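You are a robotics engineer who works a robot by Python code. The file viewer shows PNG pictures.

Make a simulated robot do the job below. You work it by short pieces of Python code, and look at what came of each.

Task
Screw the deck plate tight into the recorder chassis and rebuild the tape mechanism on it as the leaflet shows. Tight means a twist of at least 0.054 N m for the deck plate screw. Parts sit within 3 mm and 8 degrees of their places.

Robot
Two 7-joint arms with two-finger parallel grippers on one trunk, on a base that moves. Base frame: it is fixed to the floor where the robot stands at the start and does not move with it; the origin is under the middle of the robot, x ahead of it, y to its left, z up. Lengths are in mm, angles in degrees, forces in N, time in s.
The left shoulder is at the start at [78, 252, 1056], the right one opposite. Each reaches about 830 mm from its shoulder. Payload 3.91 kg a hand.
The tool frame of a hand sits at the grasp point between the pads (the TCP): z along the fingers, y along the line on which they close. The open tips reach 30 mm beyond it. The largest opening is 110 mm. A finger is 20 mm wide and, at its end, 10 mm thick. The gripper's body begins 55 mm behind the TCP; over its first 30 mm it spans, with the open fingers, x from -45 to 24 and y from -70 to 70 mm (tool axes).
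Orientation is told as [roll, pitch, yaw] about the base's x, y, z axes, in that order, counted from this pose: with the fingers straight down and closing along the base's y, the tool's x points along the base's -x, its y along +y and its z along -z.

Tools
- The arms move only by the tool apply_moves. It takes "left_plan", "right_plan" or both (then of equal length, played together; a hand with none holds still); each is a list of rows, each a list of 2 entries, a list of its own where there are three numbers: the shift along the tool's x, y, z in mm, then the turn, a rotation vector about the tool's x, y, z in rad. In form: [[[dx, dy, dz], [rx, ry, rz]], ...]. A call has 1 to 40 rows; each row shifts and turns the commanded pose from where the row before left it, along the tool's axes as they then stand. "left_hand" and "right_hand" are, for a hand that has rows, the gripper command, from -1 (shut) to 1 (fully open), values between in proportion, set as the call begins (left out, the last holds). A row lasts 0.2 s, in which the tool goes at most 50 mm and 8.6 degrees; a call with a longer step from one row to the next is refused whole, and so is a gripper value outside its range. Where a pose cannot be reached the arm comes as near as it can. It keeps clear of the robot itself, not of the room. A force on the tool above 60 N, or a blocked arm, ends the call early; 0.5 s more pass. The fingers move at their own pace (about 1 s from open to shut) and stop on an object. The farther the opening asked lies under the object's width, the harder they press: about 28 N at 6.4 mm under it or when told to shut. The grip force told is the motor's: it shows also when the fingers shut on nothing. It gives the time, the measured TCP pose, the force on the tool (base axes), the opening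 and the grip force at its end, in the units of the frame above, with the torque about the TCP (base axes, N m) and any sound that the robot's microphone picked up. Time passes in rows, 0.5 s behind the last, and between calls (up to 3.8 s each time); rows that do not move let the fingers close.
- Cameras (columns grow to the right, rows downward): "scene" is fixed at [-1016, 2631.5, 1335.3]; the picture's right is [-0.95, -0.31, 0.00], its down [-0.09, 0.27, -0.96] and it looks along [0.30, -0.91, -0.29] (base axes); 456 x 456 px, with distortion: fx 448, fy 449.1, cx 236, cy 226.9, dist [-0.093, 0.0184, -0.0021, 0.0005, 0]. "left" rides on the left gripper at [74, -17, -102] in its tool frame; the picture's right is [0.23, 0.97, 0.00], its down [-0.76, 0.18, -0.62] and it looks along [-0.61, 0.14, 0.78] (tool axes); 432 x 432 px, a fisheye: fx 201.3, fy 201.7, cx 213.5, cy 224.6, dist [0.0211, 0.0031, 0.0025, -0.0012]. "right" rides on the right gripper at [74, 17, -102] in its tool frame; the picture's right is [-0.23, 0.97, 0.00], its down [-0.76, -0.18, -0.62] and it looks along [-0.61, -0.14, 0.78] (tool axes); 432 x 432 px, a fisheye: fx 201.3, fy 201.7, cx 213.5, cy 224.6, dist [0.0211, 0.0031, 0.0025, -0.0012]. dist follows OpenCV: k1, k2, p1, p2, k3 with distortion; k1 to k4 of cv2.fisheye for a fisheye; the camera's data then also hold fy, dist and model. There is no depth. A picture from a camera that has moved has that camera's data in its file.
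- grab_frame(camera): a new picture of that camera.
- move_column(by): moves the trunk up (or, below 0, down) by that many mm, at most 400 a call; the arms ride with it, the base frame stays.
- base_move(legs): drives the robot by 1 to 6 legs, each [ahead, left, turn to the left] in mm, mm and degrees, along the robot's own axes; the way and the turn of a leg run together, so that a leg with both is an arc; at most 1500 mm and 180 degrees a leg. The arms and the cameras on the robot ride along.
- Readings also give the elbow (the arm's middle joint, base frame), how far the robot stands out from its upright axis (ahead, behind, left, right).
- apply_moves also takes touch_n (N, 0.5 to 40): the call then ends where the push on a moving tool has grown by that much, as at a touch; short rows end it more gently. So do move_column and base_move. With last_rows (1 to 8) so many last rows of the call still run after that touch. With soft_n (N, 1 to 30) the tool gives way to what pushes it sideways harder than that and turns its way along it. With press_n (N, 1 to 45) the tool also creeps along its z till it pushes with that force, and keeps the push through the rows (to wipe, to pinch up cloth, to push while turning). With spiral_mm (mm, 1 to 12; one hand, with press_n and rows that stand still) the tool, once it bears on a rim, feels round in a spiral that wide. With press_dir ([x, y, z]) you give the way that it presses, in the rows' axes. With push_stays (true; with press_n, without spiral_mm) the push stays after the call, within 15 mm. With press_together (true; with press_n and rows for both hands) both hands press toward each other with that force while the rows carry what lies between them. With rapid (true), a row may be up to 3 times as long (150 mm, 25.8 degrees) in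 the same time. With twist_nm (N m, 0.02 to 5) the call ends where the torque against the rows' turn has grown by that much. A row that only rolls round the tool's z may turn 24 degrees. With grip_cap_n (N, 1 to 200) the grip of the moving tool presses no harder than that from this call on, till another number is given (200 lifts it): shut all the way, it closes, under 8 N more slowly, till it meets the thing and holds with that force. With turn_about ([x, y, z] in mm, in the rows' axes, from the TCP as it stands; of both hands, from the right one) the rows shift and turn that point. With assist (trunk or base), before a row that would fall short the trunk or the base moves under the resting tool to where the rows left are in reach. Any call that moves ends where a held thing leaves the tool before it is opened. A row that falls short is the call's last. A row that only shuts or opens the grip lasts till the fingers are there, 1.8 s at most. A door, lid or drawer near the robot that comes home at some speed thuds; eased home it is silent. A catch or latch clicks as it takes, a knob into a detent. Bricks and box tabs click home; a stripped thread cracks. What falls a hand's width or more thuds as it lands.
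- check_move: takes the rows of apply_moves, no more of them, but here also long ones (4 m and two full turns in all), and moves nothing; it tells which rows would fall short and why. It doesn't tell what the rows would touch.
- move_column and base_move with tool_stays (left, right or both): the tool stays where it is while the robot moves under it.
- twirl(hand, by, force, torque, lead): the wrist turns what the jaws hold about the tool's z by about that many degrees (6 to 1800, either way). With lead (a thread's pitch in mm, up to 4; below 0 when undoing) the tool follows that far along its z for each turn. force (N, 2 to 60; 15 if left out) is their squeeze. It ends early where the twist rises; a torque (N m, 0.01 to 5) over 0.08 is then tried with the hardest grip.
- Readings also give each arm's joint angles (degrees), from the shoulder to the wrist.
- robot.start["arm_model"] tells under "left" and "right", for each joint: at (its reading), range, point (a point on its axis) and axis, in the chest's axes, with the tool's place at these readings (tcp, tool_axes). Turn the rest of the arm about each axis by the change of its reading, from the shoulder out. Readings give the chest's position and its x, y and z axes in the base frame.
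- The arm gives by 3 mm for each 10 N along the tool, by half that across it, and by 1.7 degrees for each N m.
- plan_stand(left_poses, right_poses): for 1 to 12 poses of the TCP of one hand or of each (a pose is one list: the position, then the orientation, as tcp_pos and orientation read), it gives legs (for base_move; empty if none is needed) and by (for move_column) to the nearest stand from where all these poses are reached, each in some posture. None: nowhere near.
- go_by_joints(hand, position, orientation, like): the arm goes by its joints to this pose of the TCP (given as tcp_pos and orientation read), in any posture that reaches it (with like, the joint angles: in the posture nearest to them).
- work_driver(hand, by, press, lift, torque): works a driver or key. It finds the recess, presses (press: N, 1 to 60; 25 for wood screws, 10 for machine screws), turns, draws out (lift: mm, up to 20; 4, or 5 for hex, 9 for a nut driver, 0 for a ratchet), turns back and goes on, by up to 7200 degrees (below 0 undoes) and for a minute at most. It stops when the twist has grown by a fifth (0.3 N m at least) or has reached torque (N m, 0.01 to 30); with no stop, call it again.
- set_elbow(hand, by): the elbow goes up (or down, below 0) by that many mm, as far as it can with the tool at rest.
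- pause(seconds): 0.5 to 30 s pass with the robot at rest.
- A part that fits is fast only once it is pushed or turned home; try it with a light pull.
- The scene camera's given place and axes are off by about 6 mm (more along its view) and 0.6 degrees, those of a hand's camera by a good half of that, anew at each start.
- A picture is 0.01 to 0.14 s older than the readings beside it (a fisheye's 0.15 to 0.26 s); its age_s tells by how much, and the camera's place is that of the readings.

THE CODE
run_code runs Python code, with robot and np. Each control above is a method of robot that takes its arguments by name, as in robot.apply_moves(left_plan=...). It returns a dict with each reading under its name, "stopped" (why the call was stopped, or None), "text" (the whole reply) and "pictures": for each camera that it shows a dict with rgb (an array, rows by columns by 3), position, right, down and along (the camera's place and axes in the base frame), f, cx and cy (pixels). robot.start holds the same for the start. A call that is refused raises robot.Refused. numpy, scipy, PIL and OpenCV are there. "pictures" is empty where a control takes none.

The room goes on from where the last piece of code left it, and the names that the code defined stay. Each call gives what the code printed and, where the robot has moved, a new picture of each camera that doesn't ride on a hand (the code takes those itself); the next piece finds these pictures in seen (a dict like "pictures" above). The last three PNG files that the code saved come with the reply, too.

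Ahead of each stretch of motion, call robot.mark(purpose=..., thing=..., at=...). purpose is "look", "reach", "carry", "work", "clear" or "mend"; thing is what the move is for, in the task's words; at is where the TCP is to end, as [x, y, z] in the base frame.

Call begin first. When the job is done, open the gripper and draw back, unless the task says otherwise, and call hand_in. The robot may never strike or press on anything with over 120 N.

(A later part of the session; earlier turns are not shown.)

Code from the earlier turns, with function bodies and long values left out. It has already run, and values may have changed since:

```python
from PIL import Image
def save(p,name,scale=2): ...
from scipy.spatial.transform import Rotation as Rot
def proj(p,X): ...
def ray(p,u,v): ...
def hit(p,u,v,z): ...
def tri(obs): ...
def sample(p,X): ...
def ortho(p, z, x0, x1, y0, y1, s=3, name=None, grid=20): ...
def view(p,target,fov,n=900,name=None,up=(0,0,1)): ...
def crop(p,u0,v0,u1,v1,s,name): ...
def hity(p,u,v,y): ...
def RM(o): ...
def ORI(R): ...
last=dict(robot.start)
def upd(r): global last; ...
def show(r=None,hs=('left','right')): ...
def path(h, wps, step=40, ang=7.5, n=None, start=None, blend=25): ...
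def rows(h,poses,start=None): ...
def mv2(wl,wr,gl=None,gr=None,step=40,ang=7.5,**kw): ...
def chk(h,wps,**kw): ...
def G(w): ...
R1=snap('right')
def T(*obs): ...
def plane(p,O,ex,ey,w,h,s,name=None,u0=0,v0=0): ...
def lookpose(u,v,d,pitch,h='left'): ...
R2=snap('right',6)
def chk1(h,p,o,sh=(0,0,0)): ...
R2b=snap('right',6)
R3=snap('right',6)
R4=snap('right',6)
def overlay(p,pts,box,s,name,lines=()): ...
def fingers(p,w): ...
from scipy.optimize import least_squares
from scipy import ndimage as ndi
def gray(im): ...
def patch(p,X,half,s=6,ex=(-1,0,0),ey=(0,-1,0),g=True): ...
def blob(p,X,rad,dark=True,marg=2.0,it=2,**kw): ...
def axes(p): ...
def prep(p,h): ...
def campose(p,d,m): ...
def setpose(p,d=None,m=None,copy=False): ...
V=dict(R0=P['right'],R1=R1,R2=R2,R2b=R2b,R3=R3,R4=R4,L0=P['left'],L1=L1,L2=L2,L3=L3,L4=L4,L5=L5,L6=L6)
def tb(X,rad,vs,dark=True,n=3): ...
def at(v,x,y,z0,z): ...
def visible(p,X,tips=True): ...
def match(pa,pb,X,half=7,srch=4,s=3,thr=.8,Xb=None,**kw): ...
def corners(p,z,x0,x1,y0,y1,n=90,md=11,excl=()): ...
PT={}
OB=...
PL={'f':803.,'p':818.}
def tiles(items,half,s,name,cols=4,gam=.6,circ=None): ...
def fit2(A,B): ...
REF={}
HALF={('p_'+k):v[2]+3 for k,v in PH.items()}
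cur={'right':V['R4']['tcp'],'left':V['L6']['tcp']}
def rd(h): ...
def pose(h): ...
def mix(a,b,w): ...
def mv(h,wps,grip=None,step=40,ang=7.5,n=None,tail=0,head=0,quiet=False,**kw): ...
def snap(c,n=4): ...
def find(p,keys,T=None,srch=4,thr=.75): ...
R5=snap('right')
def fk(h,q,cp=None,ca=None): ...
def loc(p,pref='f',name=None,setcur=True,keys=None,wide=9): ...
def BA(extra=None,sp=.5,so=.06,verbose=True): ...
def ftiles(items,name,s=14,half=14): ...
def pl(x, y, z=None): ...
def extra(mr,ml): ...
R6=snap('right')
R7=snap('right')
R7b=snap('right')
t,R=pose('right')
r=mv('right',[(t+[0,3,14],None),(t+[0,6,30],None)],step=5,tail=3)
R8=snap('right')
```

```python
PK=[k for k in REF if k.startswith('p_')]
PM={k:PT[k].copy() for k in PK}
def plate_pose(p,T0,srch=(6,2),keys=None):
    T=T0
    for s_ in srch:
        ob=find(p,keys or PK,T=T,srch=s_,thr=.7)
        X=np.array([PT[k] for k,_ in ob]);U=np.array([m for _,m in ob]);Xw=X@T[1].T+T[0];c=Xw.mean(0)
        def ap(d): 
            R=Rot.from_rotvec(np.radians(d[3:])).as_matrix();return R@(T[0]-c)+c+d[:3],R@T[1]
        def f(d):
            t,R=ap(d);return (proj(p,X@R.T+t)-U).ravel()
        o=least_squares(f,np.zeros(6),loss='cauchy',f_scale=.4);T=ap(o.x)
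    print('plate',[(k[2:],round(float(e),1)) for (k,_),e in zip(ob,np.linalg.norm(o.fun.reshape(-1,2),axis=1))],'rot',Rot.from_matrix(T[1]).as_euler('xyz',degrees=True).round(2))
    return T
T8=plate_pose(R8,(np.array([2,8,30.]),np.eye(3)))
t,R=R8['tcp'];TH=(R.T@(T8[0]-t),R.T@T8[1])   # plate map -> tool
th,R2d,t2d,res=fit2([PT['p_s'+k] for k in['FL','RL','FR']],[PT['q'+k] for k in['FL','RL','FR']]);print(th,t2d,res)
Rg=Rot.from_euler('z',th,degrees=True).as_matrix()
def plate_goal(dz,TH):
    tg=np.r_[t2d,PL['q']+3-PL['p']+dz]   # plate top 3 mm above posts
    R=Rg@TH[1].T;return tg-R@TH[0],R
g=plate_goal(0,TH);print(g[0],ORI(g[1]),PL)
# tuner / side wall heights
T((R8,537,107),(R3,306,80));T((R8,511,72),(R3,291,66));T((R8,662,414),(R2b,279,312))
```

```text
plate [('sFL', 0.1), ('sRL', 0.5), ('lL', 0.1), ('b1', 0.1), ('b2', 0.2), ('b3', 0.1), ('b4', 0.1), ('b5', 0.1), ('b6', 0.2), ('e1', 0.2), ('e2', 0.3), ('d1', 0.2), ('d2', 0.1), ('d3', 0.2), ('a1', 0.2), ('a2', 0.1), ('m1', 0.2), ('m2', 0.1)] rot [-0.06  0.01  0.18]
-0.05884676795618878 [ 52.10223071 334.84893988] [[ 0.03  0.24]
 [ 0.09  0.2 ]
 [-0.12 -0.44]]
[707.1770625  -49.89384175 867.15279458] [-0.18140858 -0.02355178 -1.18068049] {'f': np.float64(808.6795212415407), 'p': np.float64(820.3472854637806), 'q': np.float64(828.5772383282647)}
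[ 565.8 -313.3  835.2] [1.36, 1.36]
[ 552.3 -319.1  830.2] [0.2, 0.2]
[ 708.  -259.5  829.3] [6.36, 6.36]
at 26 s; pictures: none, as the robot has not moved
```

```python
g=plate_goal(14,TH)
robot.mark(purpose='carry',thing='deck plate',at=list(plate_goal(0,TH)[0]))
r=mv('right',[([662,-360,895],None),([672,-310,897],None),([700,-110,897],g[1]),([706,-62,892],g[1]),g],step=22,tail=4)
R9=snap('right');loc(R9,'f');L7=snap('left');save(R9,'a.png');save(L7,'b.png')
t,R=R9['tcp'];T9=plate_pose(R9,(t+R@TH[0],R@TH[1]))
def rep(T):
    for k in['FL','RL','FR']:print(k,(T[1]@PT['p_s'+k]+T[0]-PT['q'+k]).round(2))
rep(T9)
```

```text
t 30.7 stopped: None
  right [709.2, -51.0, 882.8] [0.1, -0.4, -1.1] F [0.1, -0.2, -6.0] T [0.61, 0.04, -0.01] open 5.7 grip 27.8
  est [708.2 -50.4 882. ] [-0.04 -0.21 -1.14] elbow [647.3, -351.8, 1056.2] j [121.6, 44.1, -86.1, 128.1, -88.9, 92.8, -94.9]
   ["right joints allow a turn about the tool's z of: [260.0, -70.0]"]
loc: too few 0
plate [('sFL', 0.1), ('sRL', 0.8), ('lL', 0.1), ('b1', 0.1), ('b2', 0.4), ('b3', 0.2), ('b4', 0.3), ('b5', 0.1), ('b6', 0.2), ('e1', 0.1), ('e2', 0.2), ('d1', 0.2), ('d2', 0.1), ('d3', 0.2), ('a1', 0.2), ('a2', 0.1), ('m1', 0.1), ('m2', 0.1)] rot [ 0.42 -0.14  0.15]
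FL [ 1.68 -0.84 18.  ]
RL [ 1.74 -0.41 18.29]
FR [ 2.41 -1.54 16.23]
at 31 s; pictures: scene, a.png, b.png
```

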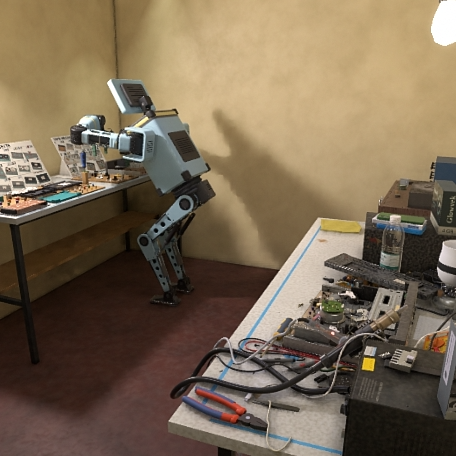

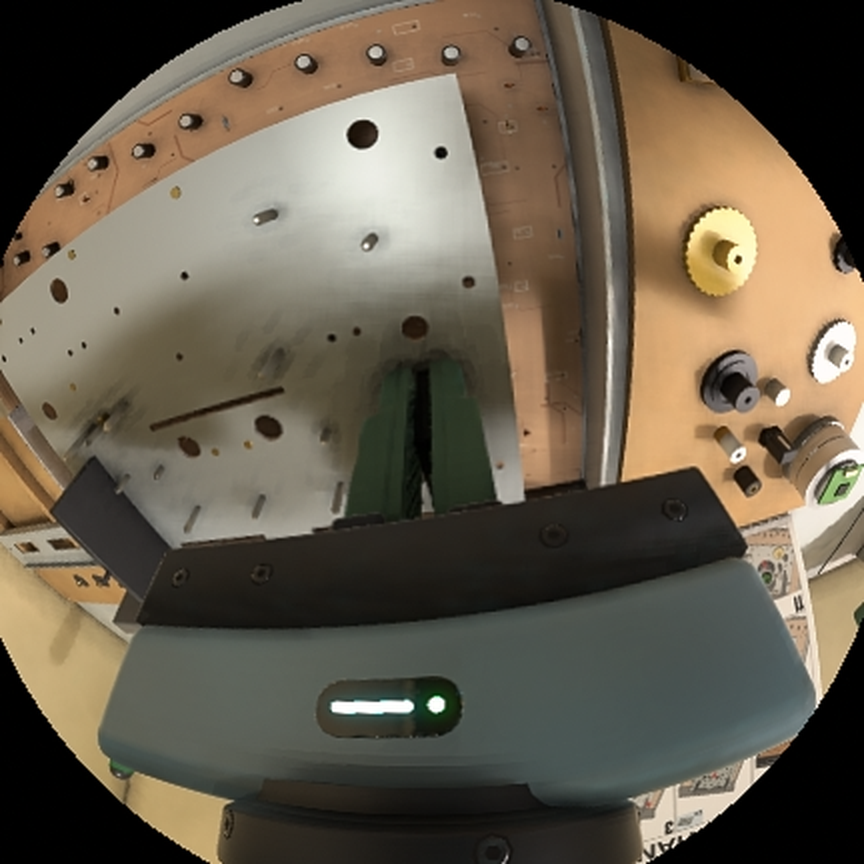

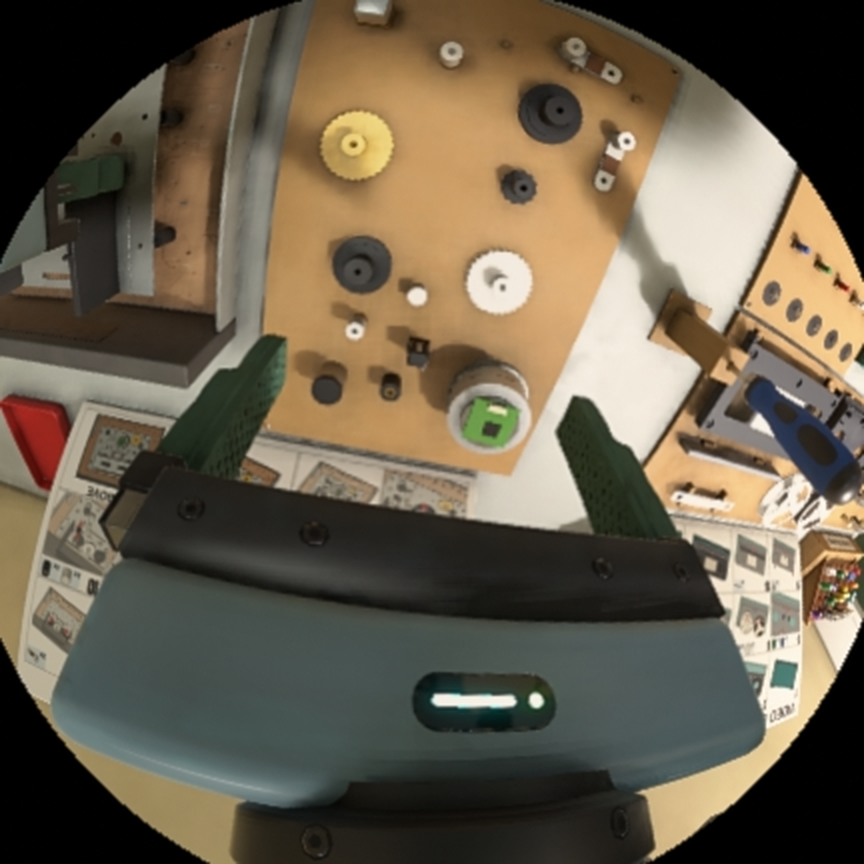

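```python
caps=[(591,-9),(590,-16)]
cp_px=[(669,63),(632,60),(589,48),(544,41),(496,35),(451,52),(404,62),(355,60),(310,73),(275,122),(234,127),(192,131)]
for i,(u,v) in enumerate(cp_px):
    X=hit(R2,(u-.5)/2,(v-.5)/2,819)
    for it in range(2):
        ob=[]
        for vn in['R2','R2b','R3','R4','R5']:
            if not visible(V[vn],X):continue
            m=proj(R2,X)[0] if vn=='R2' else match(R2,V[vn],X,half=4.5,srch=4,thr=.75)
            if m is not None: ob.append((vn,m))
        if len(ob)>2: Xt,e=tri([(V[a],*m) for a,m in ob]);print(i,it,Xt.round(1),e)
        break
tiles([(vn,hit(R2,(u-.5)/2,(v-.5)/2,819)) for (u,v) in [cp_px[j] for j in(1,6,9)] for vn in['R2','R3','R4',R9]],9,18,'a.png')
```

```text
9 0 [ 589.8 -221.4  816.6] [0.06, 0.06, 0.07]
at 31 s; pictures: a.png
```

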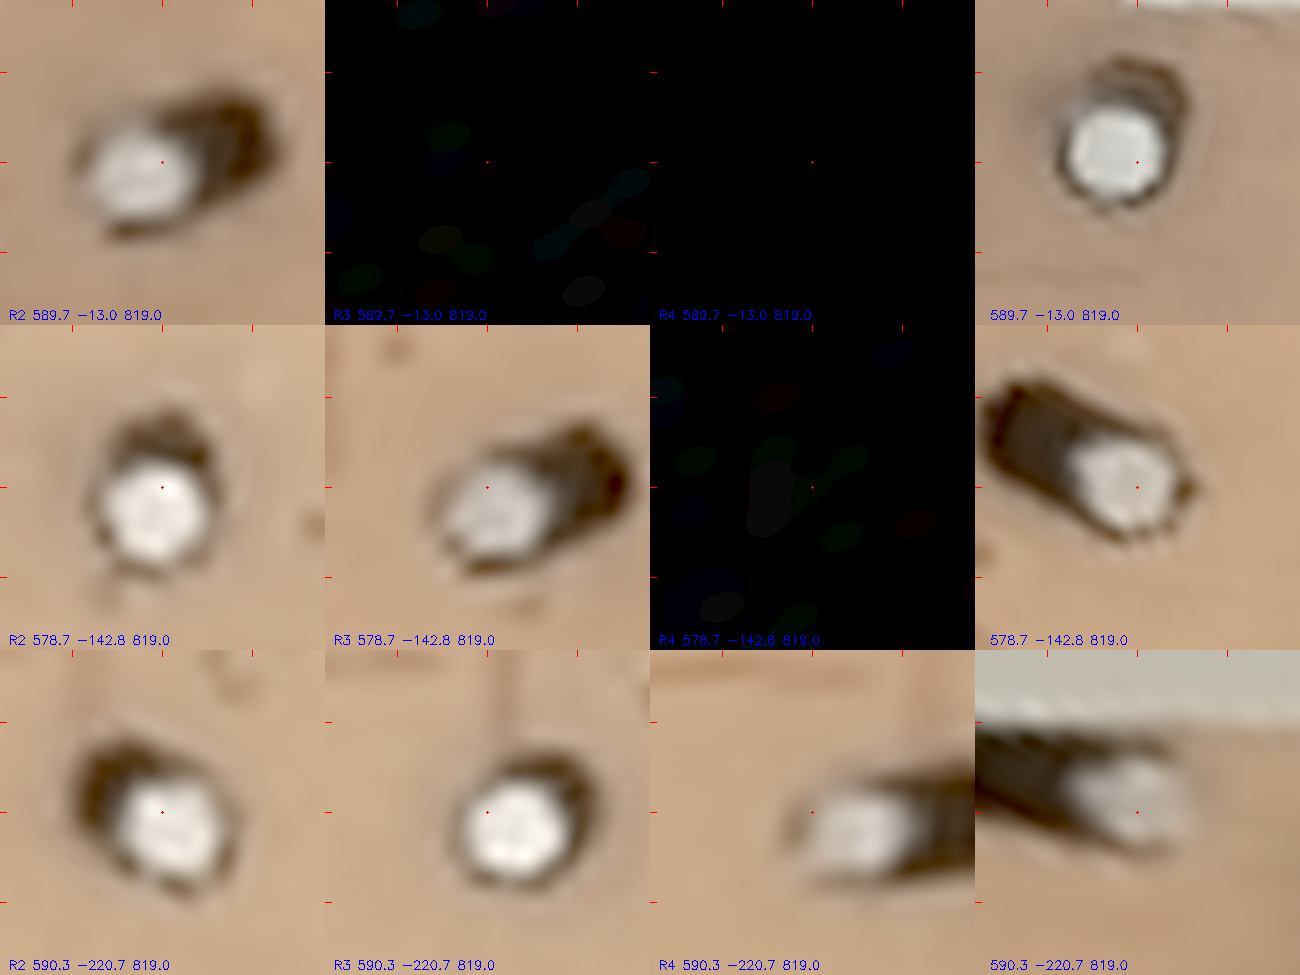

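```python
def blue(p):
    q=dict(p);q['g']=ndi.spline_filter(np.asarray(p['rgb'],np.float32)[...,2],3);return q
def capobs(p,X):
    if not visible(p,X):return None
    b=blob(blue(p),X,2.7,dark=False,marg=2.5)
    if b is None or not 4<b[1]<6.8: return None
    return proj(p,b[0])[0]
V['R9']=R9;V['R8']=R8
PL['c']=822.
for i,(u,v) in enumerate(cp_px):
    X=hit(R2,u/2,v/2,822);ob=[]
    for vn in['R2','R2b','R3','R4','R5','R8','R9']:
        m=capobs(V[vn],X)
        if m is not None:ob.append((vn,'c%d'%i,m))
    print(i,[o[0] for o in ob],tri([(V[a],*m) for a,_,m in ob]) if len(ob)>2 else '')
    if len(ob)>2: PT['c%d'%i]=X;OB+=ob
cs=corners(R2,PL['f'],600,790,-14,12,n=20,md=8)+corners(R2,PL['f'],567,612,-290,0,n=25,md=8,excl=[(*PT[k][:2]+[2,0],11) for k in PT if k[0]=='c'])
for i,X in enumerate(cs):
    ob=[('R2',proj(R2,X)[0])]
    for v in['R2b','R3','R4','R5','R8','R9']:
        m=match(R2,V[v],X,half=6,thr=.72)
        if m is not None: ob.append((v,m))
    if len(ob)>2:
        k='fb%d'%i;PT[k]=X;REF[k]=('R2',X);HALF[k]=6;OB+=[(v,k,m) for v,m in ob]
for k,m in find(R8,[k for k in REF if k[0]=='f' and k[1]!='b']):OB.append(('R8',k,m))
BA(extra)
th,R2d,t2d,res=fit2([PT['p_s'+k] for k in['FL','RL','FR']],[PT['q'+k] for k in['FL','RL','FR']]);print(th,t2d,res);Rg=Rot.from_euler('z',th,degrees=True).as_matrix()
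T9=plate_pose(R9,T9);rep(T9);print(R9['tcp'][0],ORI(R9['tcp'][1]))
```

```text
0 ['R9'] 
1 ['R2', 'R9'] 
2 ['R2', 'R2b', 'R9'] (array([582.11690594, -37.74108682, 818.69468799]), [0.49, 0.43, 0.91])
3 ['R2', 'R2b', 'R9'] (array([576.39753363, -63.8600222 , 818.66485254]), [0.46, 0.43, 0.89])
4 ['R2', 'R2b', 'R9'] (array([570.59468637, -90.01760175, 818.72434975]), [0.51, 0.49, 1.01])
5 ['R2', 'R2b', 'R9'] (array([ 577.65382754, -116.34176149,  818.80282043]), [0.5, 0.5, 0.98])
6 ['R2', 'R2b', 'R3', 'R9'] (array([ 577.4141816 , -142.72169776,  818.08004714]), [0.45, 0.47, 0.42, 1.18])
7 ['R2', 'R2b', 'R3'] (array([ 568.00427578, -168.7024243 ,  817.36197127]), [0.06, 0.04, 0.02])
8 ['R2', 'R2b', 'R3'] (array([ 567.49005491, -195.09673518,  817.20133738]), [0.05, 0.04, 0.05])
9 ['R2', 'R2b', 'R3', 'R5', 'R8'] (array([ 588.92854089, -221.89041723,  817.12095992]), [0.01, 0.03, 0.04, 0.02, 0.01])
10 ['R2', 'R2b', 'R3', 'R5', 'R8'] (array([ 580.45868002, -248.11263813,  817.23861363]), [0.01, 0.02, 0.06, 0.06, 0.03])
11 ['R2', 'R2b', 'R3', 'R4', 'R5', 'R8'] (array([ 570.38716863, -274.28800902,  817.39487618]), [0.1, 0.08, 0.04, 0.09, 0.11, 0.08])
mountR [ 0.05  0.   -0.1  -0.26 -0.12 -0.28] [0.64 0.25 0.71 0.05 0.05 0.07]
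mountL [-0.82 -0.59  1.39  0.02  0.07  0.41] [1.2  0.95 1.28 0.16 0.18 0.11]
{'c': (817.33, 0.81), 'f': (808.73, 0.81), 'p': (820.44, 0.82), 'q': (828.65, 0.83)}
L1 28 med px 0.19 [-1.35  1.96 -0.39 -0.08  0.    0.11]
L6 6 med px 0.07 [ 0.52 -0.51 -0.3  -0.02  0.01 -0.03]
L6b 21 med px 0.14 [ 0.07 -0.08 -0.07  0.01  0.   -0.02]
R0 17 med px 0.25 [ 0.8   0.05  0.13 -0.01 -0.07  0.05]
R1 40 med px 0.24 [ 0.14  1.36  0.41 -0.02 -0.07  0.03]
R2 115 med px 0.1 [ 0.8   0.71 -0.99  0.03  0.01  0.02]
R2b 108 med px 0.08 [ 0.11  0.5   0.35  0.06 -0.03  0.02]
R3 102 med px 0.09 [1.55 3.14 0.48 0.11 0.02 0.  ]
R4 63 med px 0.09 [ 0.01  4.44 -0.21  0.06  0.06 -0.03]
R5 54 med px 0.09 [-0.25 -1.63  0.2  -0.03  0.03 -0.05]
R8 39 med px 0.12 [ 0.02  0.68 -0.43 -0.04  0.05  0.02]
R9 17 med px 0.08 [-0.78  0.27 -0.15  0.01  0.01 -0.04]
-0.05483429682447799 [ 52.68463589 334.88058005] [[ 0.02  0.25]
 [ 0.09  0.2 ]
 [-0.12 -0.45]]
plate [('sFL', 0.1), ('sRL', 0.8), ('lL', 0.1), ('b1', 0.1), ('b2', 0.4), ('b3', 0.2), ('b4', 0.3), ('b5', 0.1), ('b6', 0.2), ('e1', 0.1), ('e2', 0.2), ('d1', 0.2), ('d2', 0.1), ('d3', 0.2), ('a1', 0.2), ('a2', 0.1), ('m1', 0.1), ('m2', 0.1)] rot [ 0.41 -0.12  0.11]
FL [ 0.22 -0.06 17.72]
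RL [ 0.29  0.25 17.97]
FR [ 0.77 -0.77 15.97]
[707.96779337 -50.59688622 882.10006292] [ 0.14846437 -0.32404279 -1.07391261]
at 31 s; pictures: none, as the robot has not moved
```

```python
def locc(p,setcur=True,name=None,extra_keys=()):
    W=np.array([3,3,3,.08,.08,.08])
    for srch in(5,2):
        ob=find(p,[k for k in REF if k.startswith('fb')]+list(extra_keys),srch=srch)
        for k in PT:
            if k[0]=='c' and k[1].isdigit():
                m=capobs(p,PT[k])
                if m is not None:ob.append((k,m))
        X=np.array([PT[k] for k,_ in ob]);U=np.array([m for _,m in ob])
        setpose(p,least_squares(lambda d:np.r_[(proj(setpose(p,d,copy=True),X)-U).ravel()/.25,d/W],p['d'],loss='soft_l1').x)
    e=np.linalg.norm(proj(p,X)-U,axis=1)
    print('loc',len(ob),'med',np.median(e).round(2),'d',p['d'].round(2),'tcp',p['tcp'][0].round(2),ORI(p['tcp'][1]).round(2),'vs est',(p['tcp'][0]-cur[p['h']][0]).round(2))
    if setcur:cur[p['h']]=p['tcp']
    return p
def holdT(p,T):
    t,R=p['tcp'];return (R.T@(T[0]-t),R.T@T[1])
TH=holdT(R9,T9);cur['right']=R9['tcp']
g=plate_goal(10.5,TH);print(g[0],ORI(g[1]))
r=mv('right',[g],step=2,tail=3,touch_n=3)
def pcheck():
    p=snap('right');locc(p);t,R=p['tcp'];T=plate_pose(p,(t+R@TH[0],R@TH[1]));rep(T);return p,T
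R10,T10=pcheck()
overlay(R10,[],(150,50,290,200),6,'a.png');
```

```text
[707.77733128 -50.25111802 877.89602656] [-0.26738002 -0.21614771 -1.23690382]
t 32.1 stopped: None
  right [706.9, -50.6, 878.5] [-0.6, -0.3, -1.1] F [-0.5, -0.4, -6.3] T [0.6, 0.02, -0.01] open 5.7 grip 28.1
  est [707.6 -50.3 878. ] [-0.32 -0.23 -1.22] elbow [649.3, -351.4, 1054.2] j [121.3, 43.7, -86.6, 127.9, -89.3, 93.1, -94.7]
   ["right joints allow a turn about the tool's z of: [260.0, -70.0]"]
loc 18 med 0.14 d [-0.31  0.04 -0.11 -0.    0.03 -0.07] tcp [707.49 -50.62 877.75] [-0.56 -0.15 -1.1 ] vs est [-0.15 -0.32 -0.23]
plate [('sFL', 0.1), ('sRL', 0.6), ('lL', 0.0), ('b1', 0.1), ('b2', 0.4), ('b3', 0.2), ('b4', 0.3), ('b5', 0.1), ('b6', 0.2), ('e1', 0.1), ('e2', 0.1), ('d1', 0.2), ('d2', 0.1), ('d3', 0.2), ('a1', 0.2), ('a2', 0.1), ('m1', 0.1), ('m2', 0.0)] rot [-0.27  0.08  0.08]
FL [-0.36 -0.48 13.37]
RL [-0.29 -0.24 13.2 ]
FR [ 0.05 -1.19 14.53]
at 32 s; pictures: scene, a.png
```

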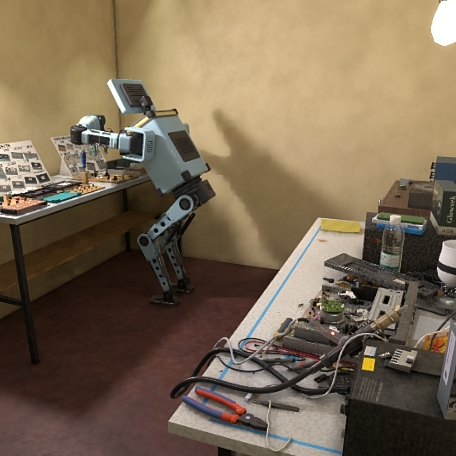

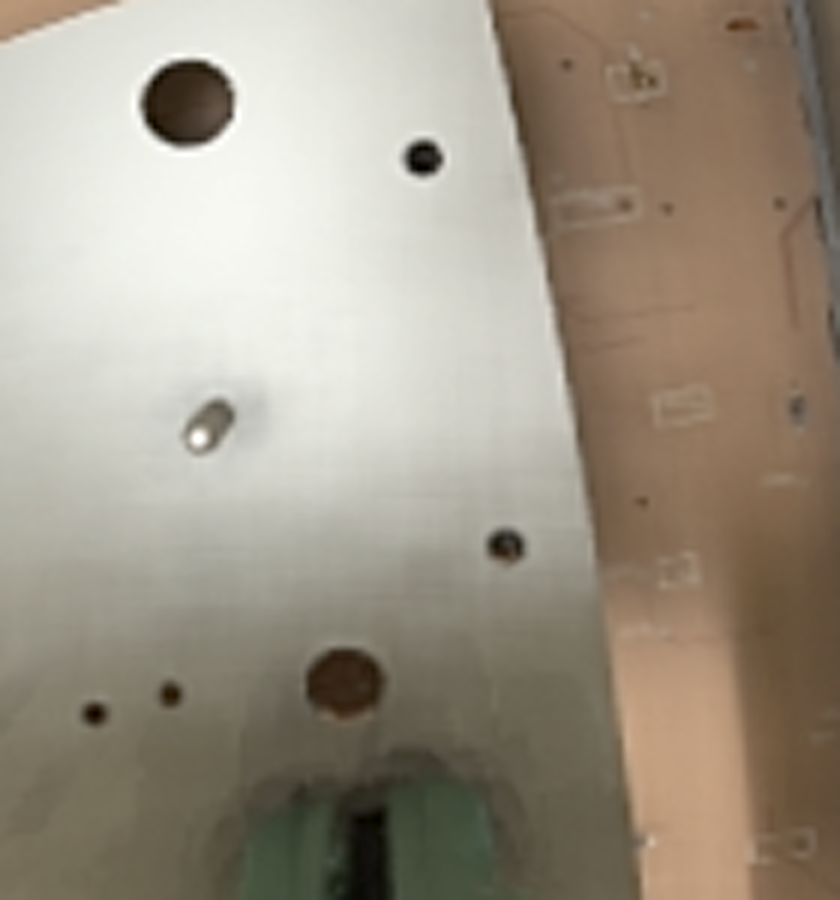

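```python
t,R=pose('right')
r=mv('right',[(t+[.2,.35,-1],None),(t+[.2,.35,-13],None)],step=2,tail=2,touch_n=3.5)
R11,T11=pcheck()
overlay(R11,[],(150,50,290,200),6,'a.png');
```

```text
t 34.2 stopped: stopped in row 8 (right hand): the force on the tool changed by as much as was asked; the commanded pose now lies on the row's line, as far along as the tool got
  right [707.0, -50.7, 866.7] [-0.6, -0.3, -1.1] F [-0.5, 0.0, -5.5] T [0.6, 0.0, -0.03] open 5.7 grip 27.8
  est [707.  -50.7 866.7] [-0.6 -0.3 -1.1] elbow [645.6, -347.5, 1049.7] j [120.0, 43.6, -87.4, 128.0, -91.2, 92.4, -94.6]
   ["right joints allow a turn about the tool's z of: [260.0, -70.0]", "stopped in row 8 (right hand): the force on the tool changed by as much as was asked; the commanded pose now lies on the row's line, as far along as the tool got"]
loc 16 med 0.13 d [ 0.35  0.78  0.23  0.02  0.   -0.04] tcp [707.28 -50.19 866.38] [-0.56 -0.2  -1.09] vs est [ 0.28  0.51 -0.32]
plate [('sFL', 0.1), ('sRL', 0.3), ('lL', 0.8), ('b1', 0.1), ('b2', 0.4), ('b3', 0.2), ('b4', 0.1), ('b5', 0.2), ('b6', 0.2), ('e1', 0.1), ('e2', 0.1), ('d1', 0.2), ('d2', 0.0), ('d3', 0.2), ('a1', 0.2), ('a2', 0.1), ('m1', 0.1), ('m2', 0.1)] rot [-0.21  0.29  0.05]
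FL [-0.49 -0.    2.27]
RL [-0.42  0.18  1.62]
FR [-0.2  -0.71  3.17]
at 34 s; pictures: scene, a.png
```

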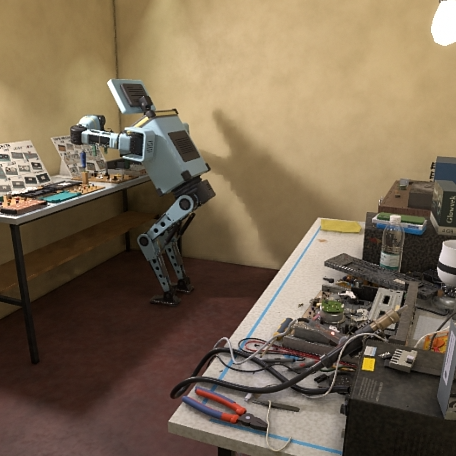

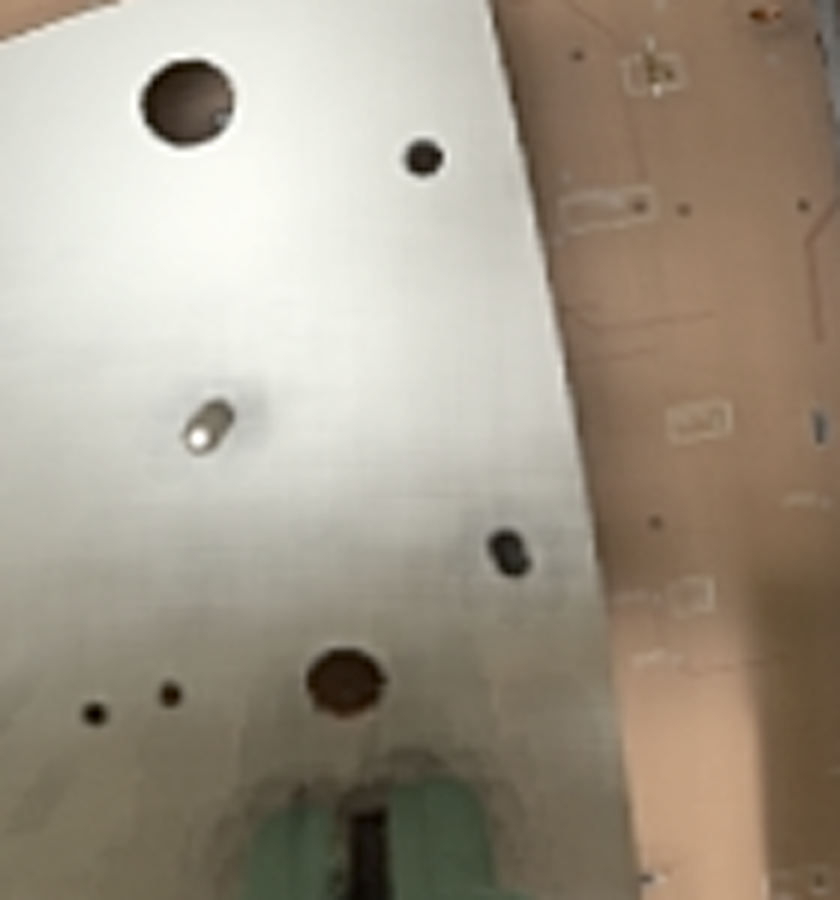

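```python
t,R=pose('right')
r=mv('right',[(t+[0,0,-1.2],Rot.from_euler('xy',[.4,-.15],degrees=True).as_matrix()@R)],n=3,tail=2)
if abs(last['right_torque'][0])<.45:
    robot.mark(purpose='clear',thing='deck plate',at=[707,-50,905])
    r=mv('right',[],grip=G(10),tail=2)
R12,T12=pcheck()
```

```text
t 35.3 stopped: None
  right [707.2, -50.3, 866.5] [-0.2, -0.3, -1.2] F [0.1, -1.6, -0.8] T [0.44, 0.02, 0.02] open 5.7 grip 27.9
  est [707.3 -50.2 865.4] [-0.17 -0.33 -1.11] elbow [644.0, -348.8, 1049.9] j [119.8, 43.8, -87.2, 128.0, -91.3, 92.0, -94.7]
   ["right joints allow a turn about the tool's z of: [260.0, -70.0]"]
t 36.5 stopped: None
  right [707.3, -50.3, 866.6] [-0.2, -0.3, -1.2] F [0.4, 0.0, 0.1] T [0.02, -0.01, 0.02] open 9.8 grip 0.0
  est [707.3 -50.2 865.6] [-0.17 -0.33 -1.12] elbow [644.0, -348.8, 1049.9] j [119.8, 43.8, -87.2, 128.0, -91.3, 92.0, -94.7]
   ["right joints allow a turn about the tool's z of: [260.0, -70.0]"]
loc 14 med 0.22 d [-0.27  0.43  0.06  0.02 -0.01 -0.01] tcp [707.64 -49.67 866.47] [-0.1  -0.32 -1.14] vs est [0.36 0.55 0.91]
plate [('sFL', 0.1), ('lL', 0.5), ('b1', 0.1), ('b2', 0.3), ('b3', 0.2), ('b4', 0.1), ('b5', 0.1), ('b6', 0.2), ('e1', 0.0), ('e2', 0.2), ('d1', 0.2), ('d2', 0.1), ('d3', 0.2), ('a1', 0.1), ('a2', 0.2), ('m1', 0.2), ('m2', 0.1)] rot [ 0.04  0.25 -0.03]
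FL [-0.09  0.63  1.92]
RL [-0.03  0.63  1.36]
FR [-0.14 -0.07  1.77]
at 37 s; pictures: scene
```

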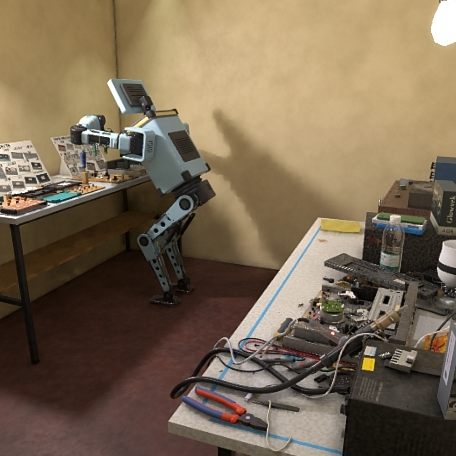

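```python
robot.mark(purpose='reach',thing='deck plate screw',at=[857,-385,840])
r=mv('right',[([707.5,-49.7,912],None),([715,-70,930],[0,0,-6]),([745,-185,940],[0,0,-40])],step=25,tail=2)
R13=snap('right');locc(R13);save(R13,'a.png')
r=mv('right',[([830,-400,930],[0,0,-90])],grip=G(30),step=35,tail=3)
R14=snap('right');save(R14,'b.png')
ortho(R14,805,740,990,-600,-290,s=4,name='c.png');
```

```text
t 39.0 stopped: None
  right [745.9, -185.1, 938.2] [-0.1, -0.1, -40.1] F [-0.1, 1.0, -0.3] T [-0.01, 0.02, -0.03] open 9.8 grip 0.1
  est [ 745.4 -185.   939.1] [ -0.05  -0.05 -40.05] elbow [561.9, -426.7, 1074.9] j [125.5, 63.0, -80.7, 120.7, -82.7, 99.7, -81.5]
   ["right joints allow a turn about the tool's z of: [250.0, -90.0]"]
loc 8 med 0.14 d [-0.23  0.18 -0.18 -0.01  0.   -0.05] tcp [ 745.24 -184.8   938.45] [ -0.09  -0.1  -40.14] vs est [-0.21  0.25 -0.65]
t 41.1 stopped: None
  right [830.0, -402.3, 930.8] [0.0, -0.1, -89.9] F [0.9, -0.4, 0.1] T [0.0, 0.0, -0.01] open 29.6 grip 0.0
  est [ 830.  -401.2  930.4] [ 0.000e+00 -5.000e-02 -8.995e+01] elbow [527.7, -446.0, 1066.0] j [122.8, 69.6, -80.3, 83.3, -91.1, 100.0, -76.5]
   ["right joints allow a turn about the tool's z of: [240.0, -90.0]"]
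at 41 s; pictures: scene, a.png, b.png, c.png
```

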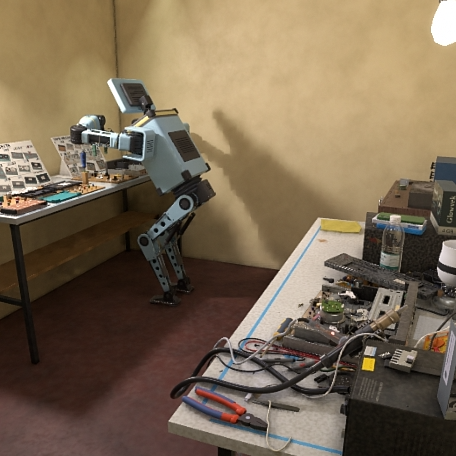

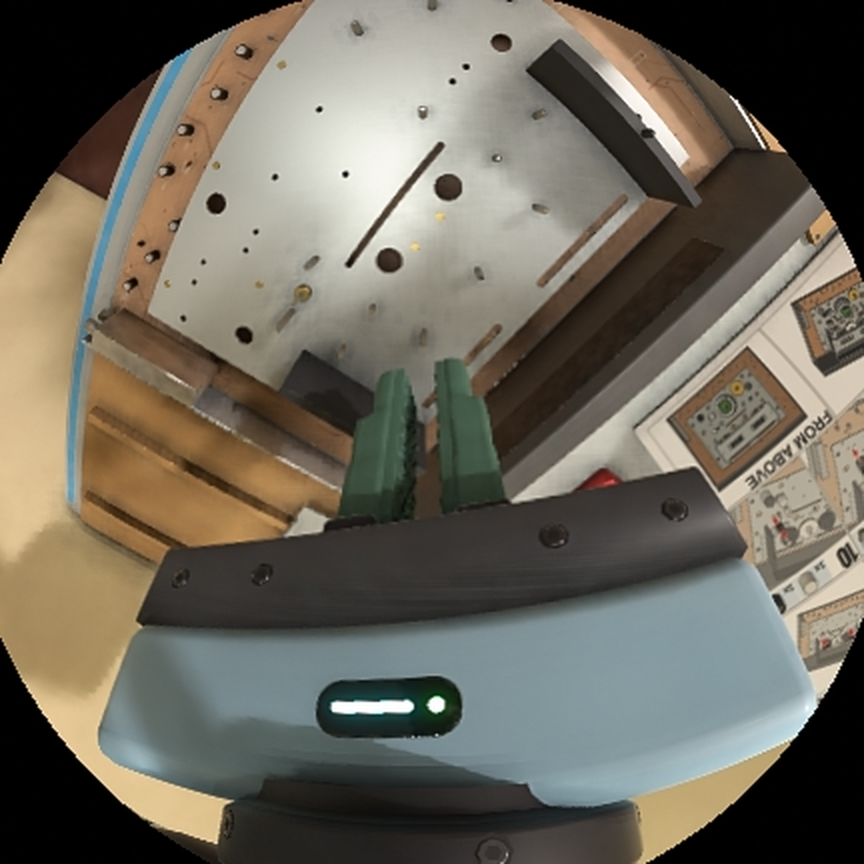

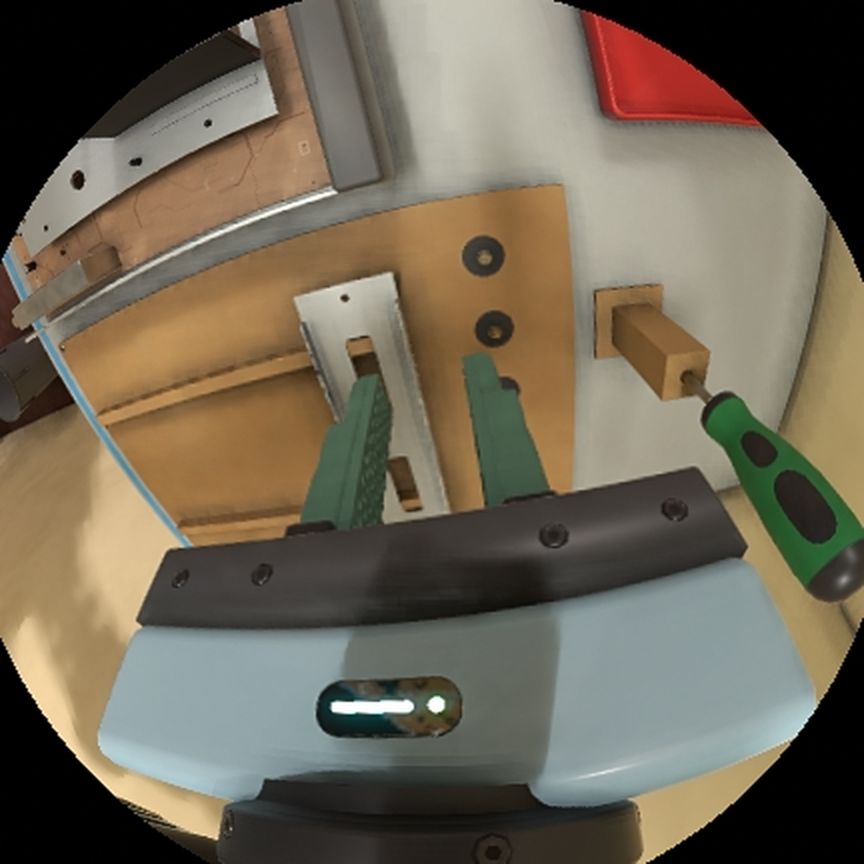

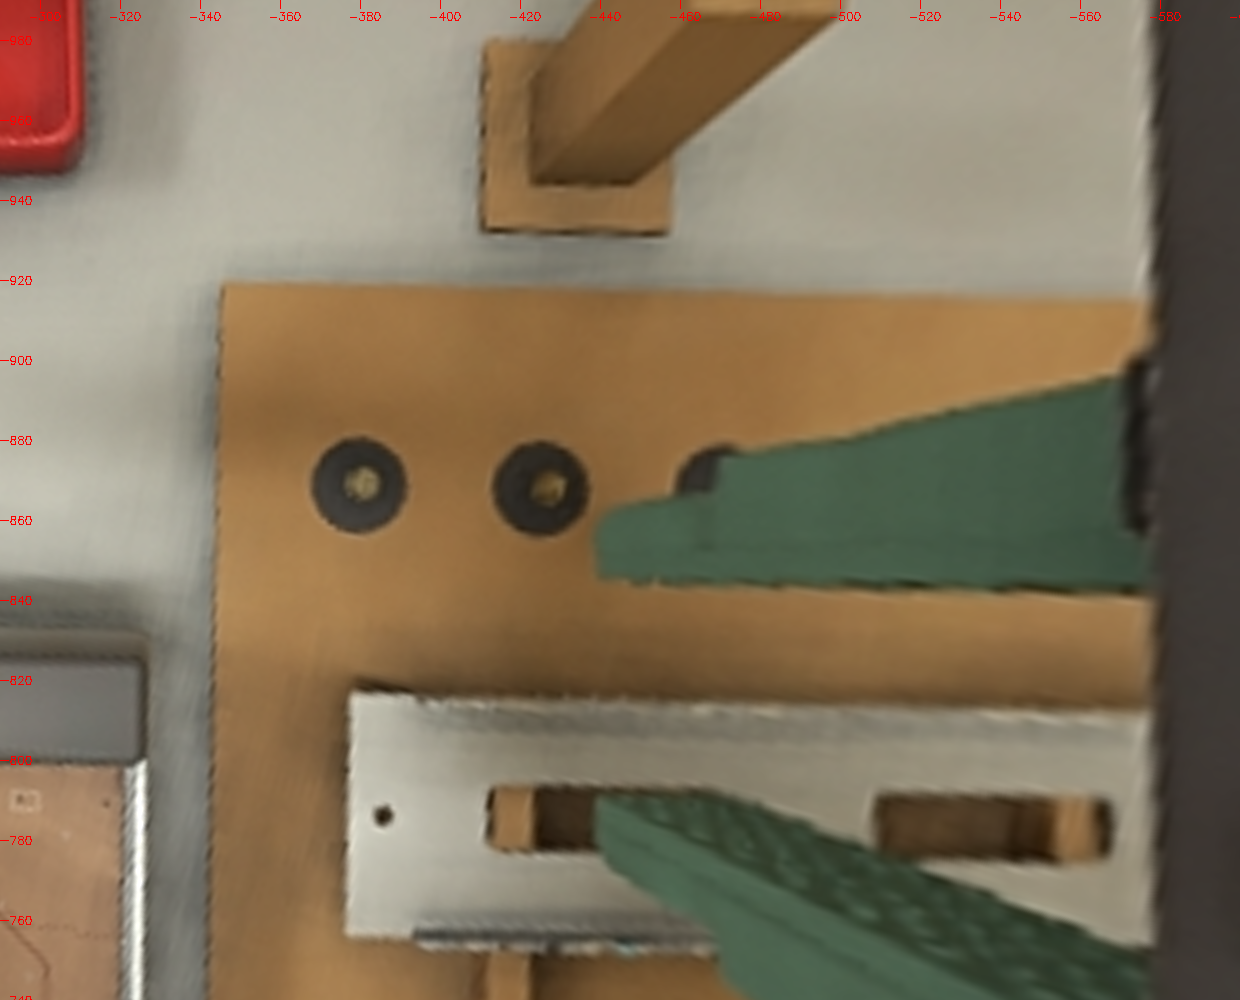

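```python
a=view(R14,[869,-402,808],22,700,up=(1,0,0))['rgb'];b=view(R4,[869,-402,808],16,700,up=(1,0,0))['rgb']
Image.fromarray((255*(np.hstack([a,b])/255.)**.7).astype(np.uint8)).save('a.png')
view(R9,[869,-447,808],25,800,'b.png');
view(R14,[957,-436,950],75,900,'c.png');
def tool_hit(p,u,v,ax,val):
    t,R=p['tcp'];c=R.T@(p['position']-t);d=R.T@ray(p,u/2,v/2);return (c+d*(val-c[ax])/d[ax]).round(1)
for u,v in[(137,627),(170,548),(697,466),(746,555),(100,740),(815,700),(130,632),(755,560),(220,830),(640,810)]:print(u,v,tool_hit(R14,u,v,0,24),tool_hit(R14,u,v,0,30))
for y in(-380,-425):
    print(tri([(p,*proj(p,blob(p,[869,y,805],12,marg=3)[0])[0]) for p in(R14,R4,R1) if blob(p,[869,y,805],12,marg=3)]))
```

```text
137 627 [ 24.  -51.7 -76.5] [ 30.  -43.5 -79.5]
170 548 [ 24.  -52.4 -56.3] [ 30.  -44.1 -61.8]
697 466 [ 24.   54.7 -56.6] [ 30.   50.2 -62.1]
746 555 [ 24.   53.5 -76.3] [ 30.   49.2 -79.4]
100 740 [ 24.  -50.6 -99.8] [  30.   -42.5 -100.1]
815 700 [ 24.   53.4 -99.7] [ 30.   49.  -99.9]
130 632 [ 24.  -53.2 -77.7] [ 30.  -44.8 -80.6]
755 560 [ 24.   54.5 -77.6] [ 30.   50.  -80.5]
220 830 [  24.   -21.3 -107.2] [  30.   -16.7 -106.6]
640 810 [  24.    28.3 -104.4] [  30.    26.9 -104.1]
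(array([ 869.06552804, -379.2804464 ,  804.96273503]), [0.62, 0.49, 0.81])
(array([ 867.54543439, -424.94691979,  805.71152974]), [0.03, 0.03])
at 41 s; pictures: a.png, b.png, c.png
```

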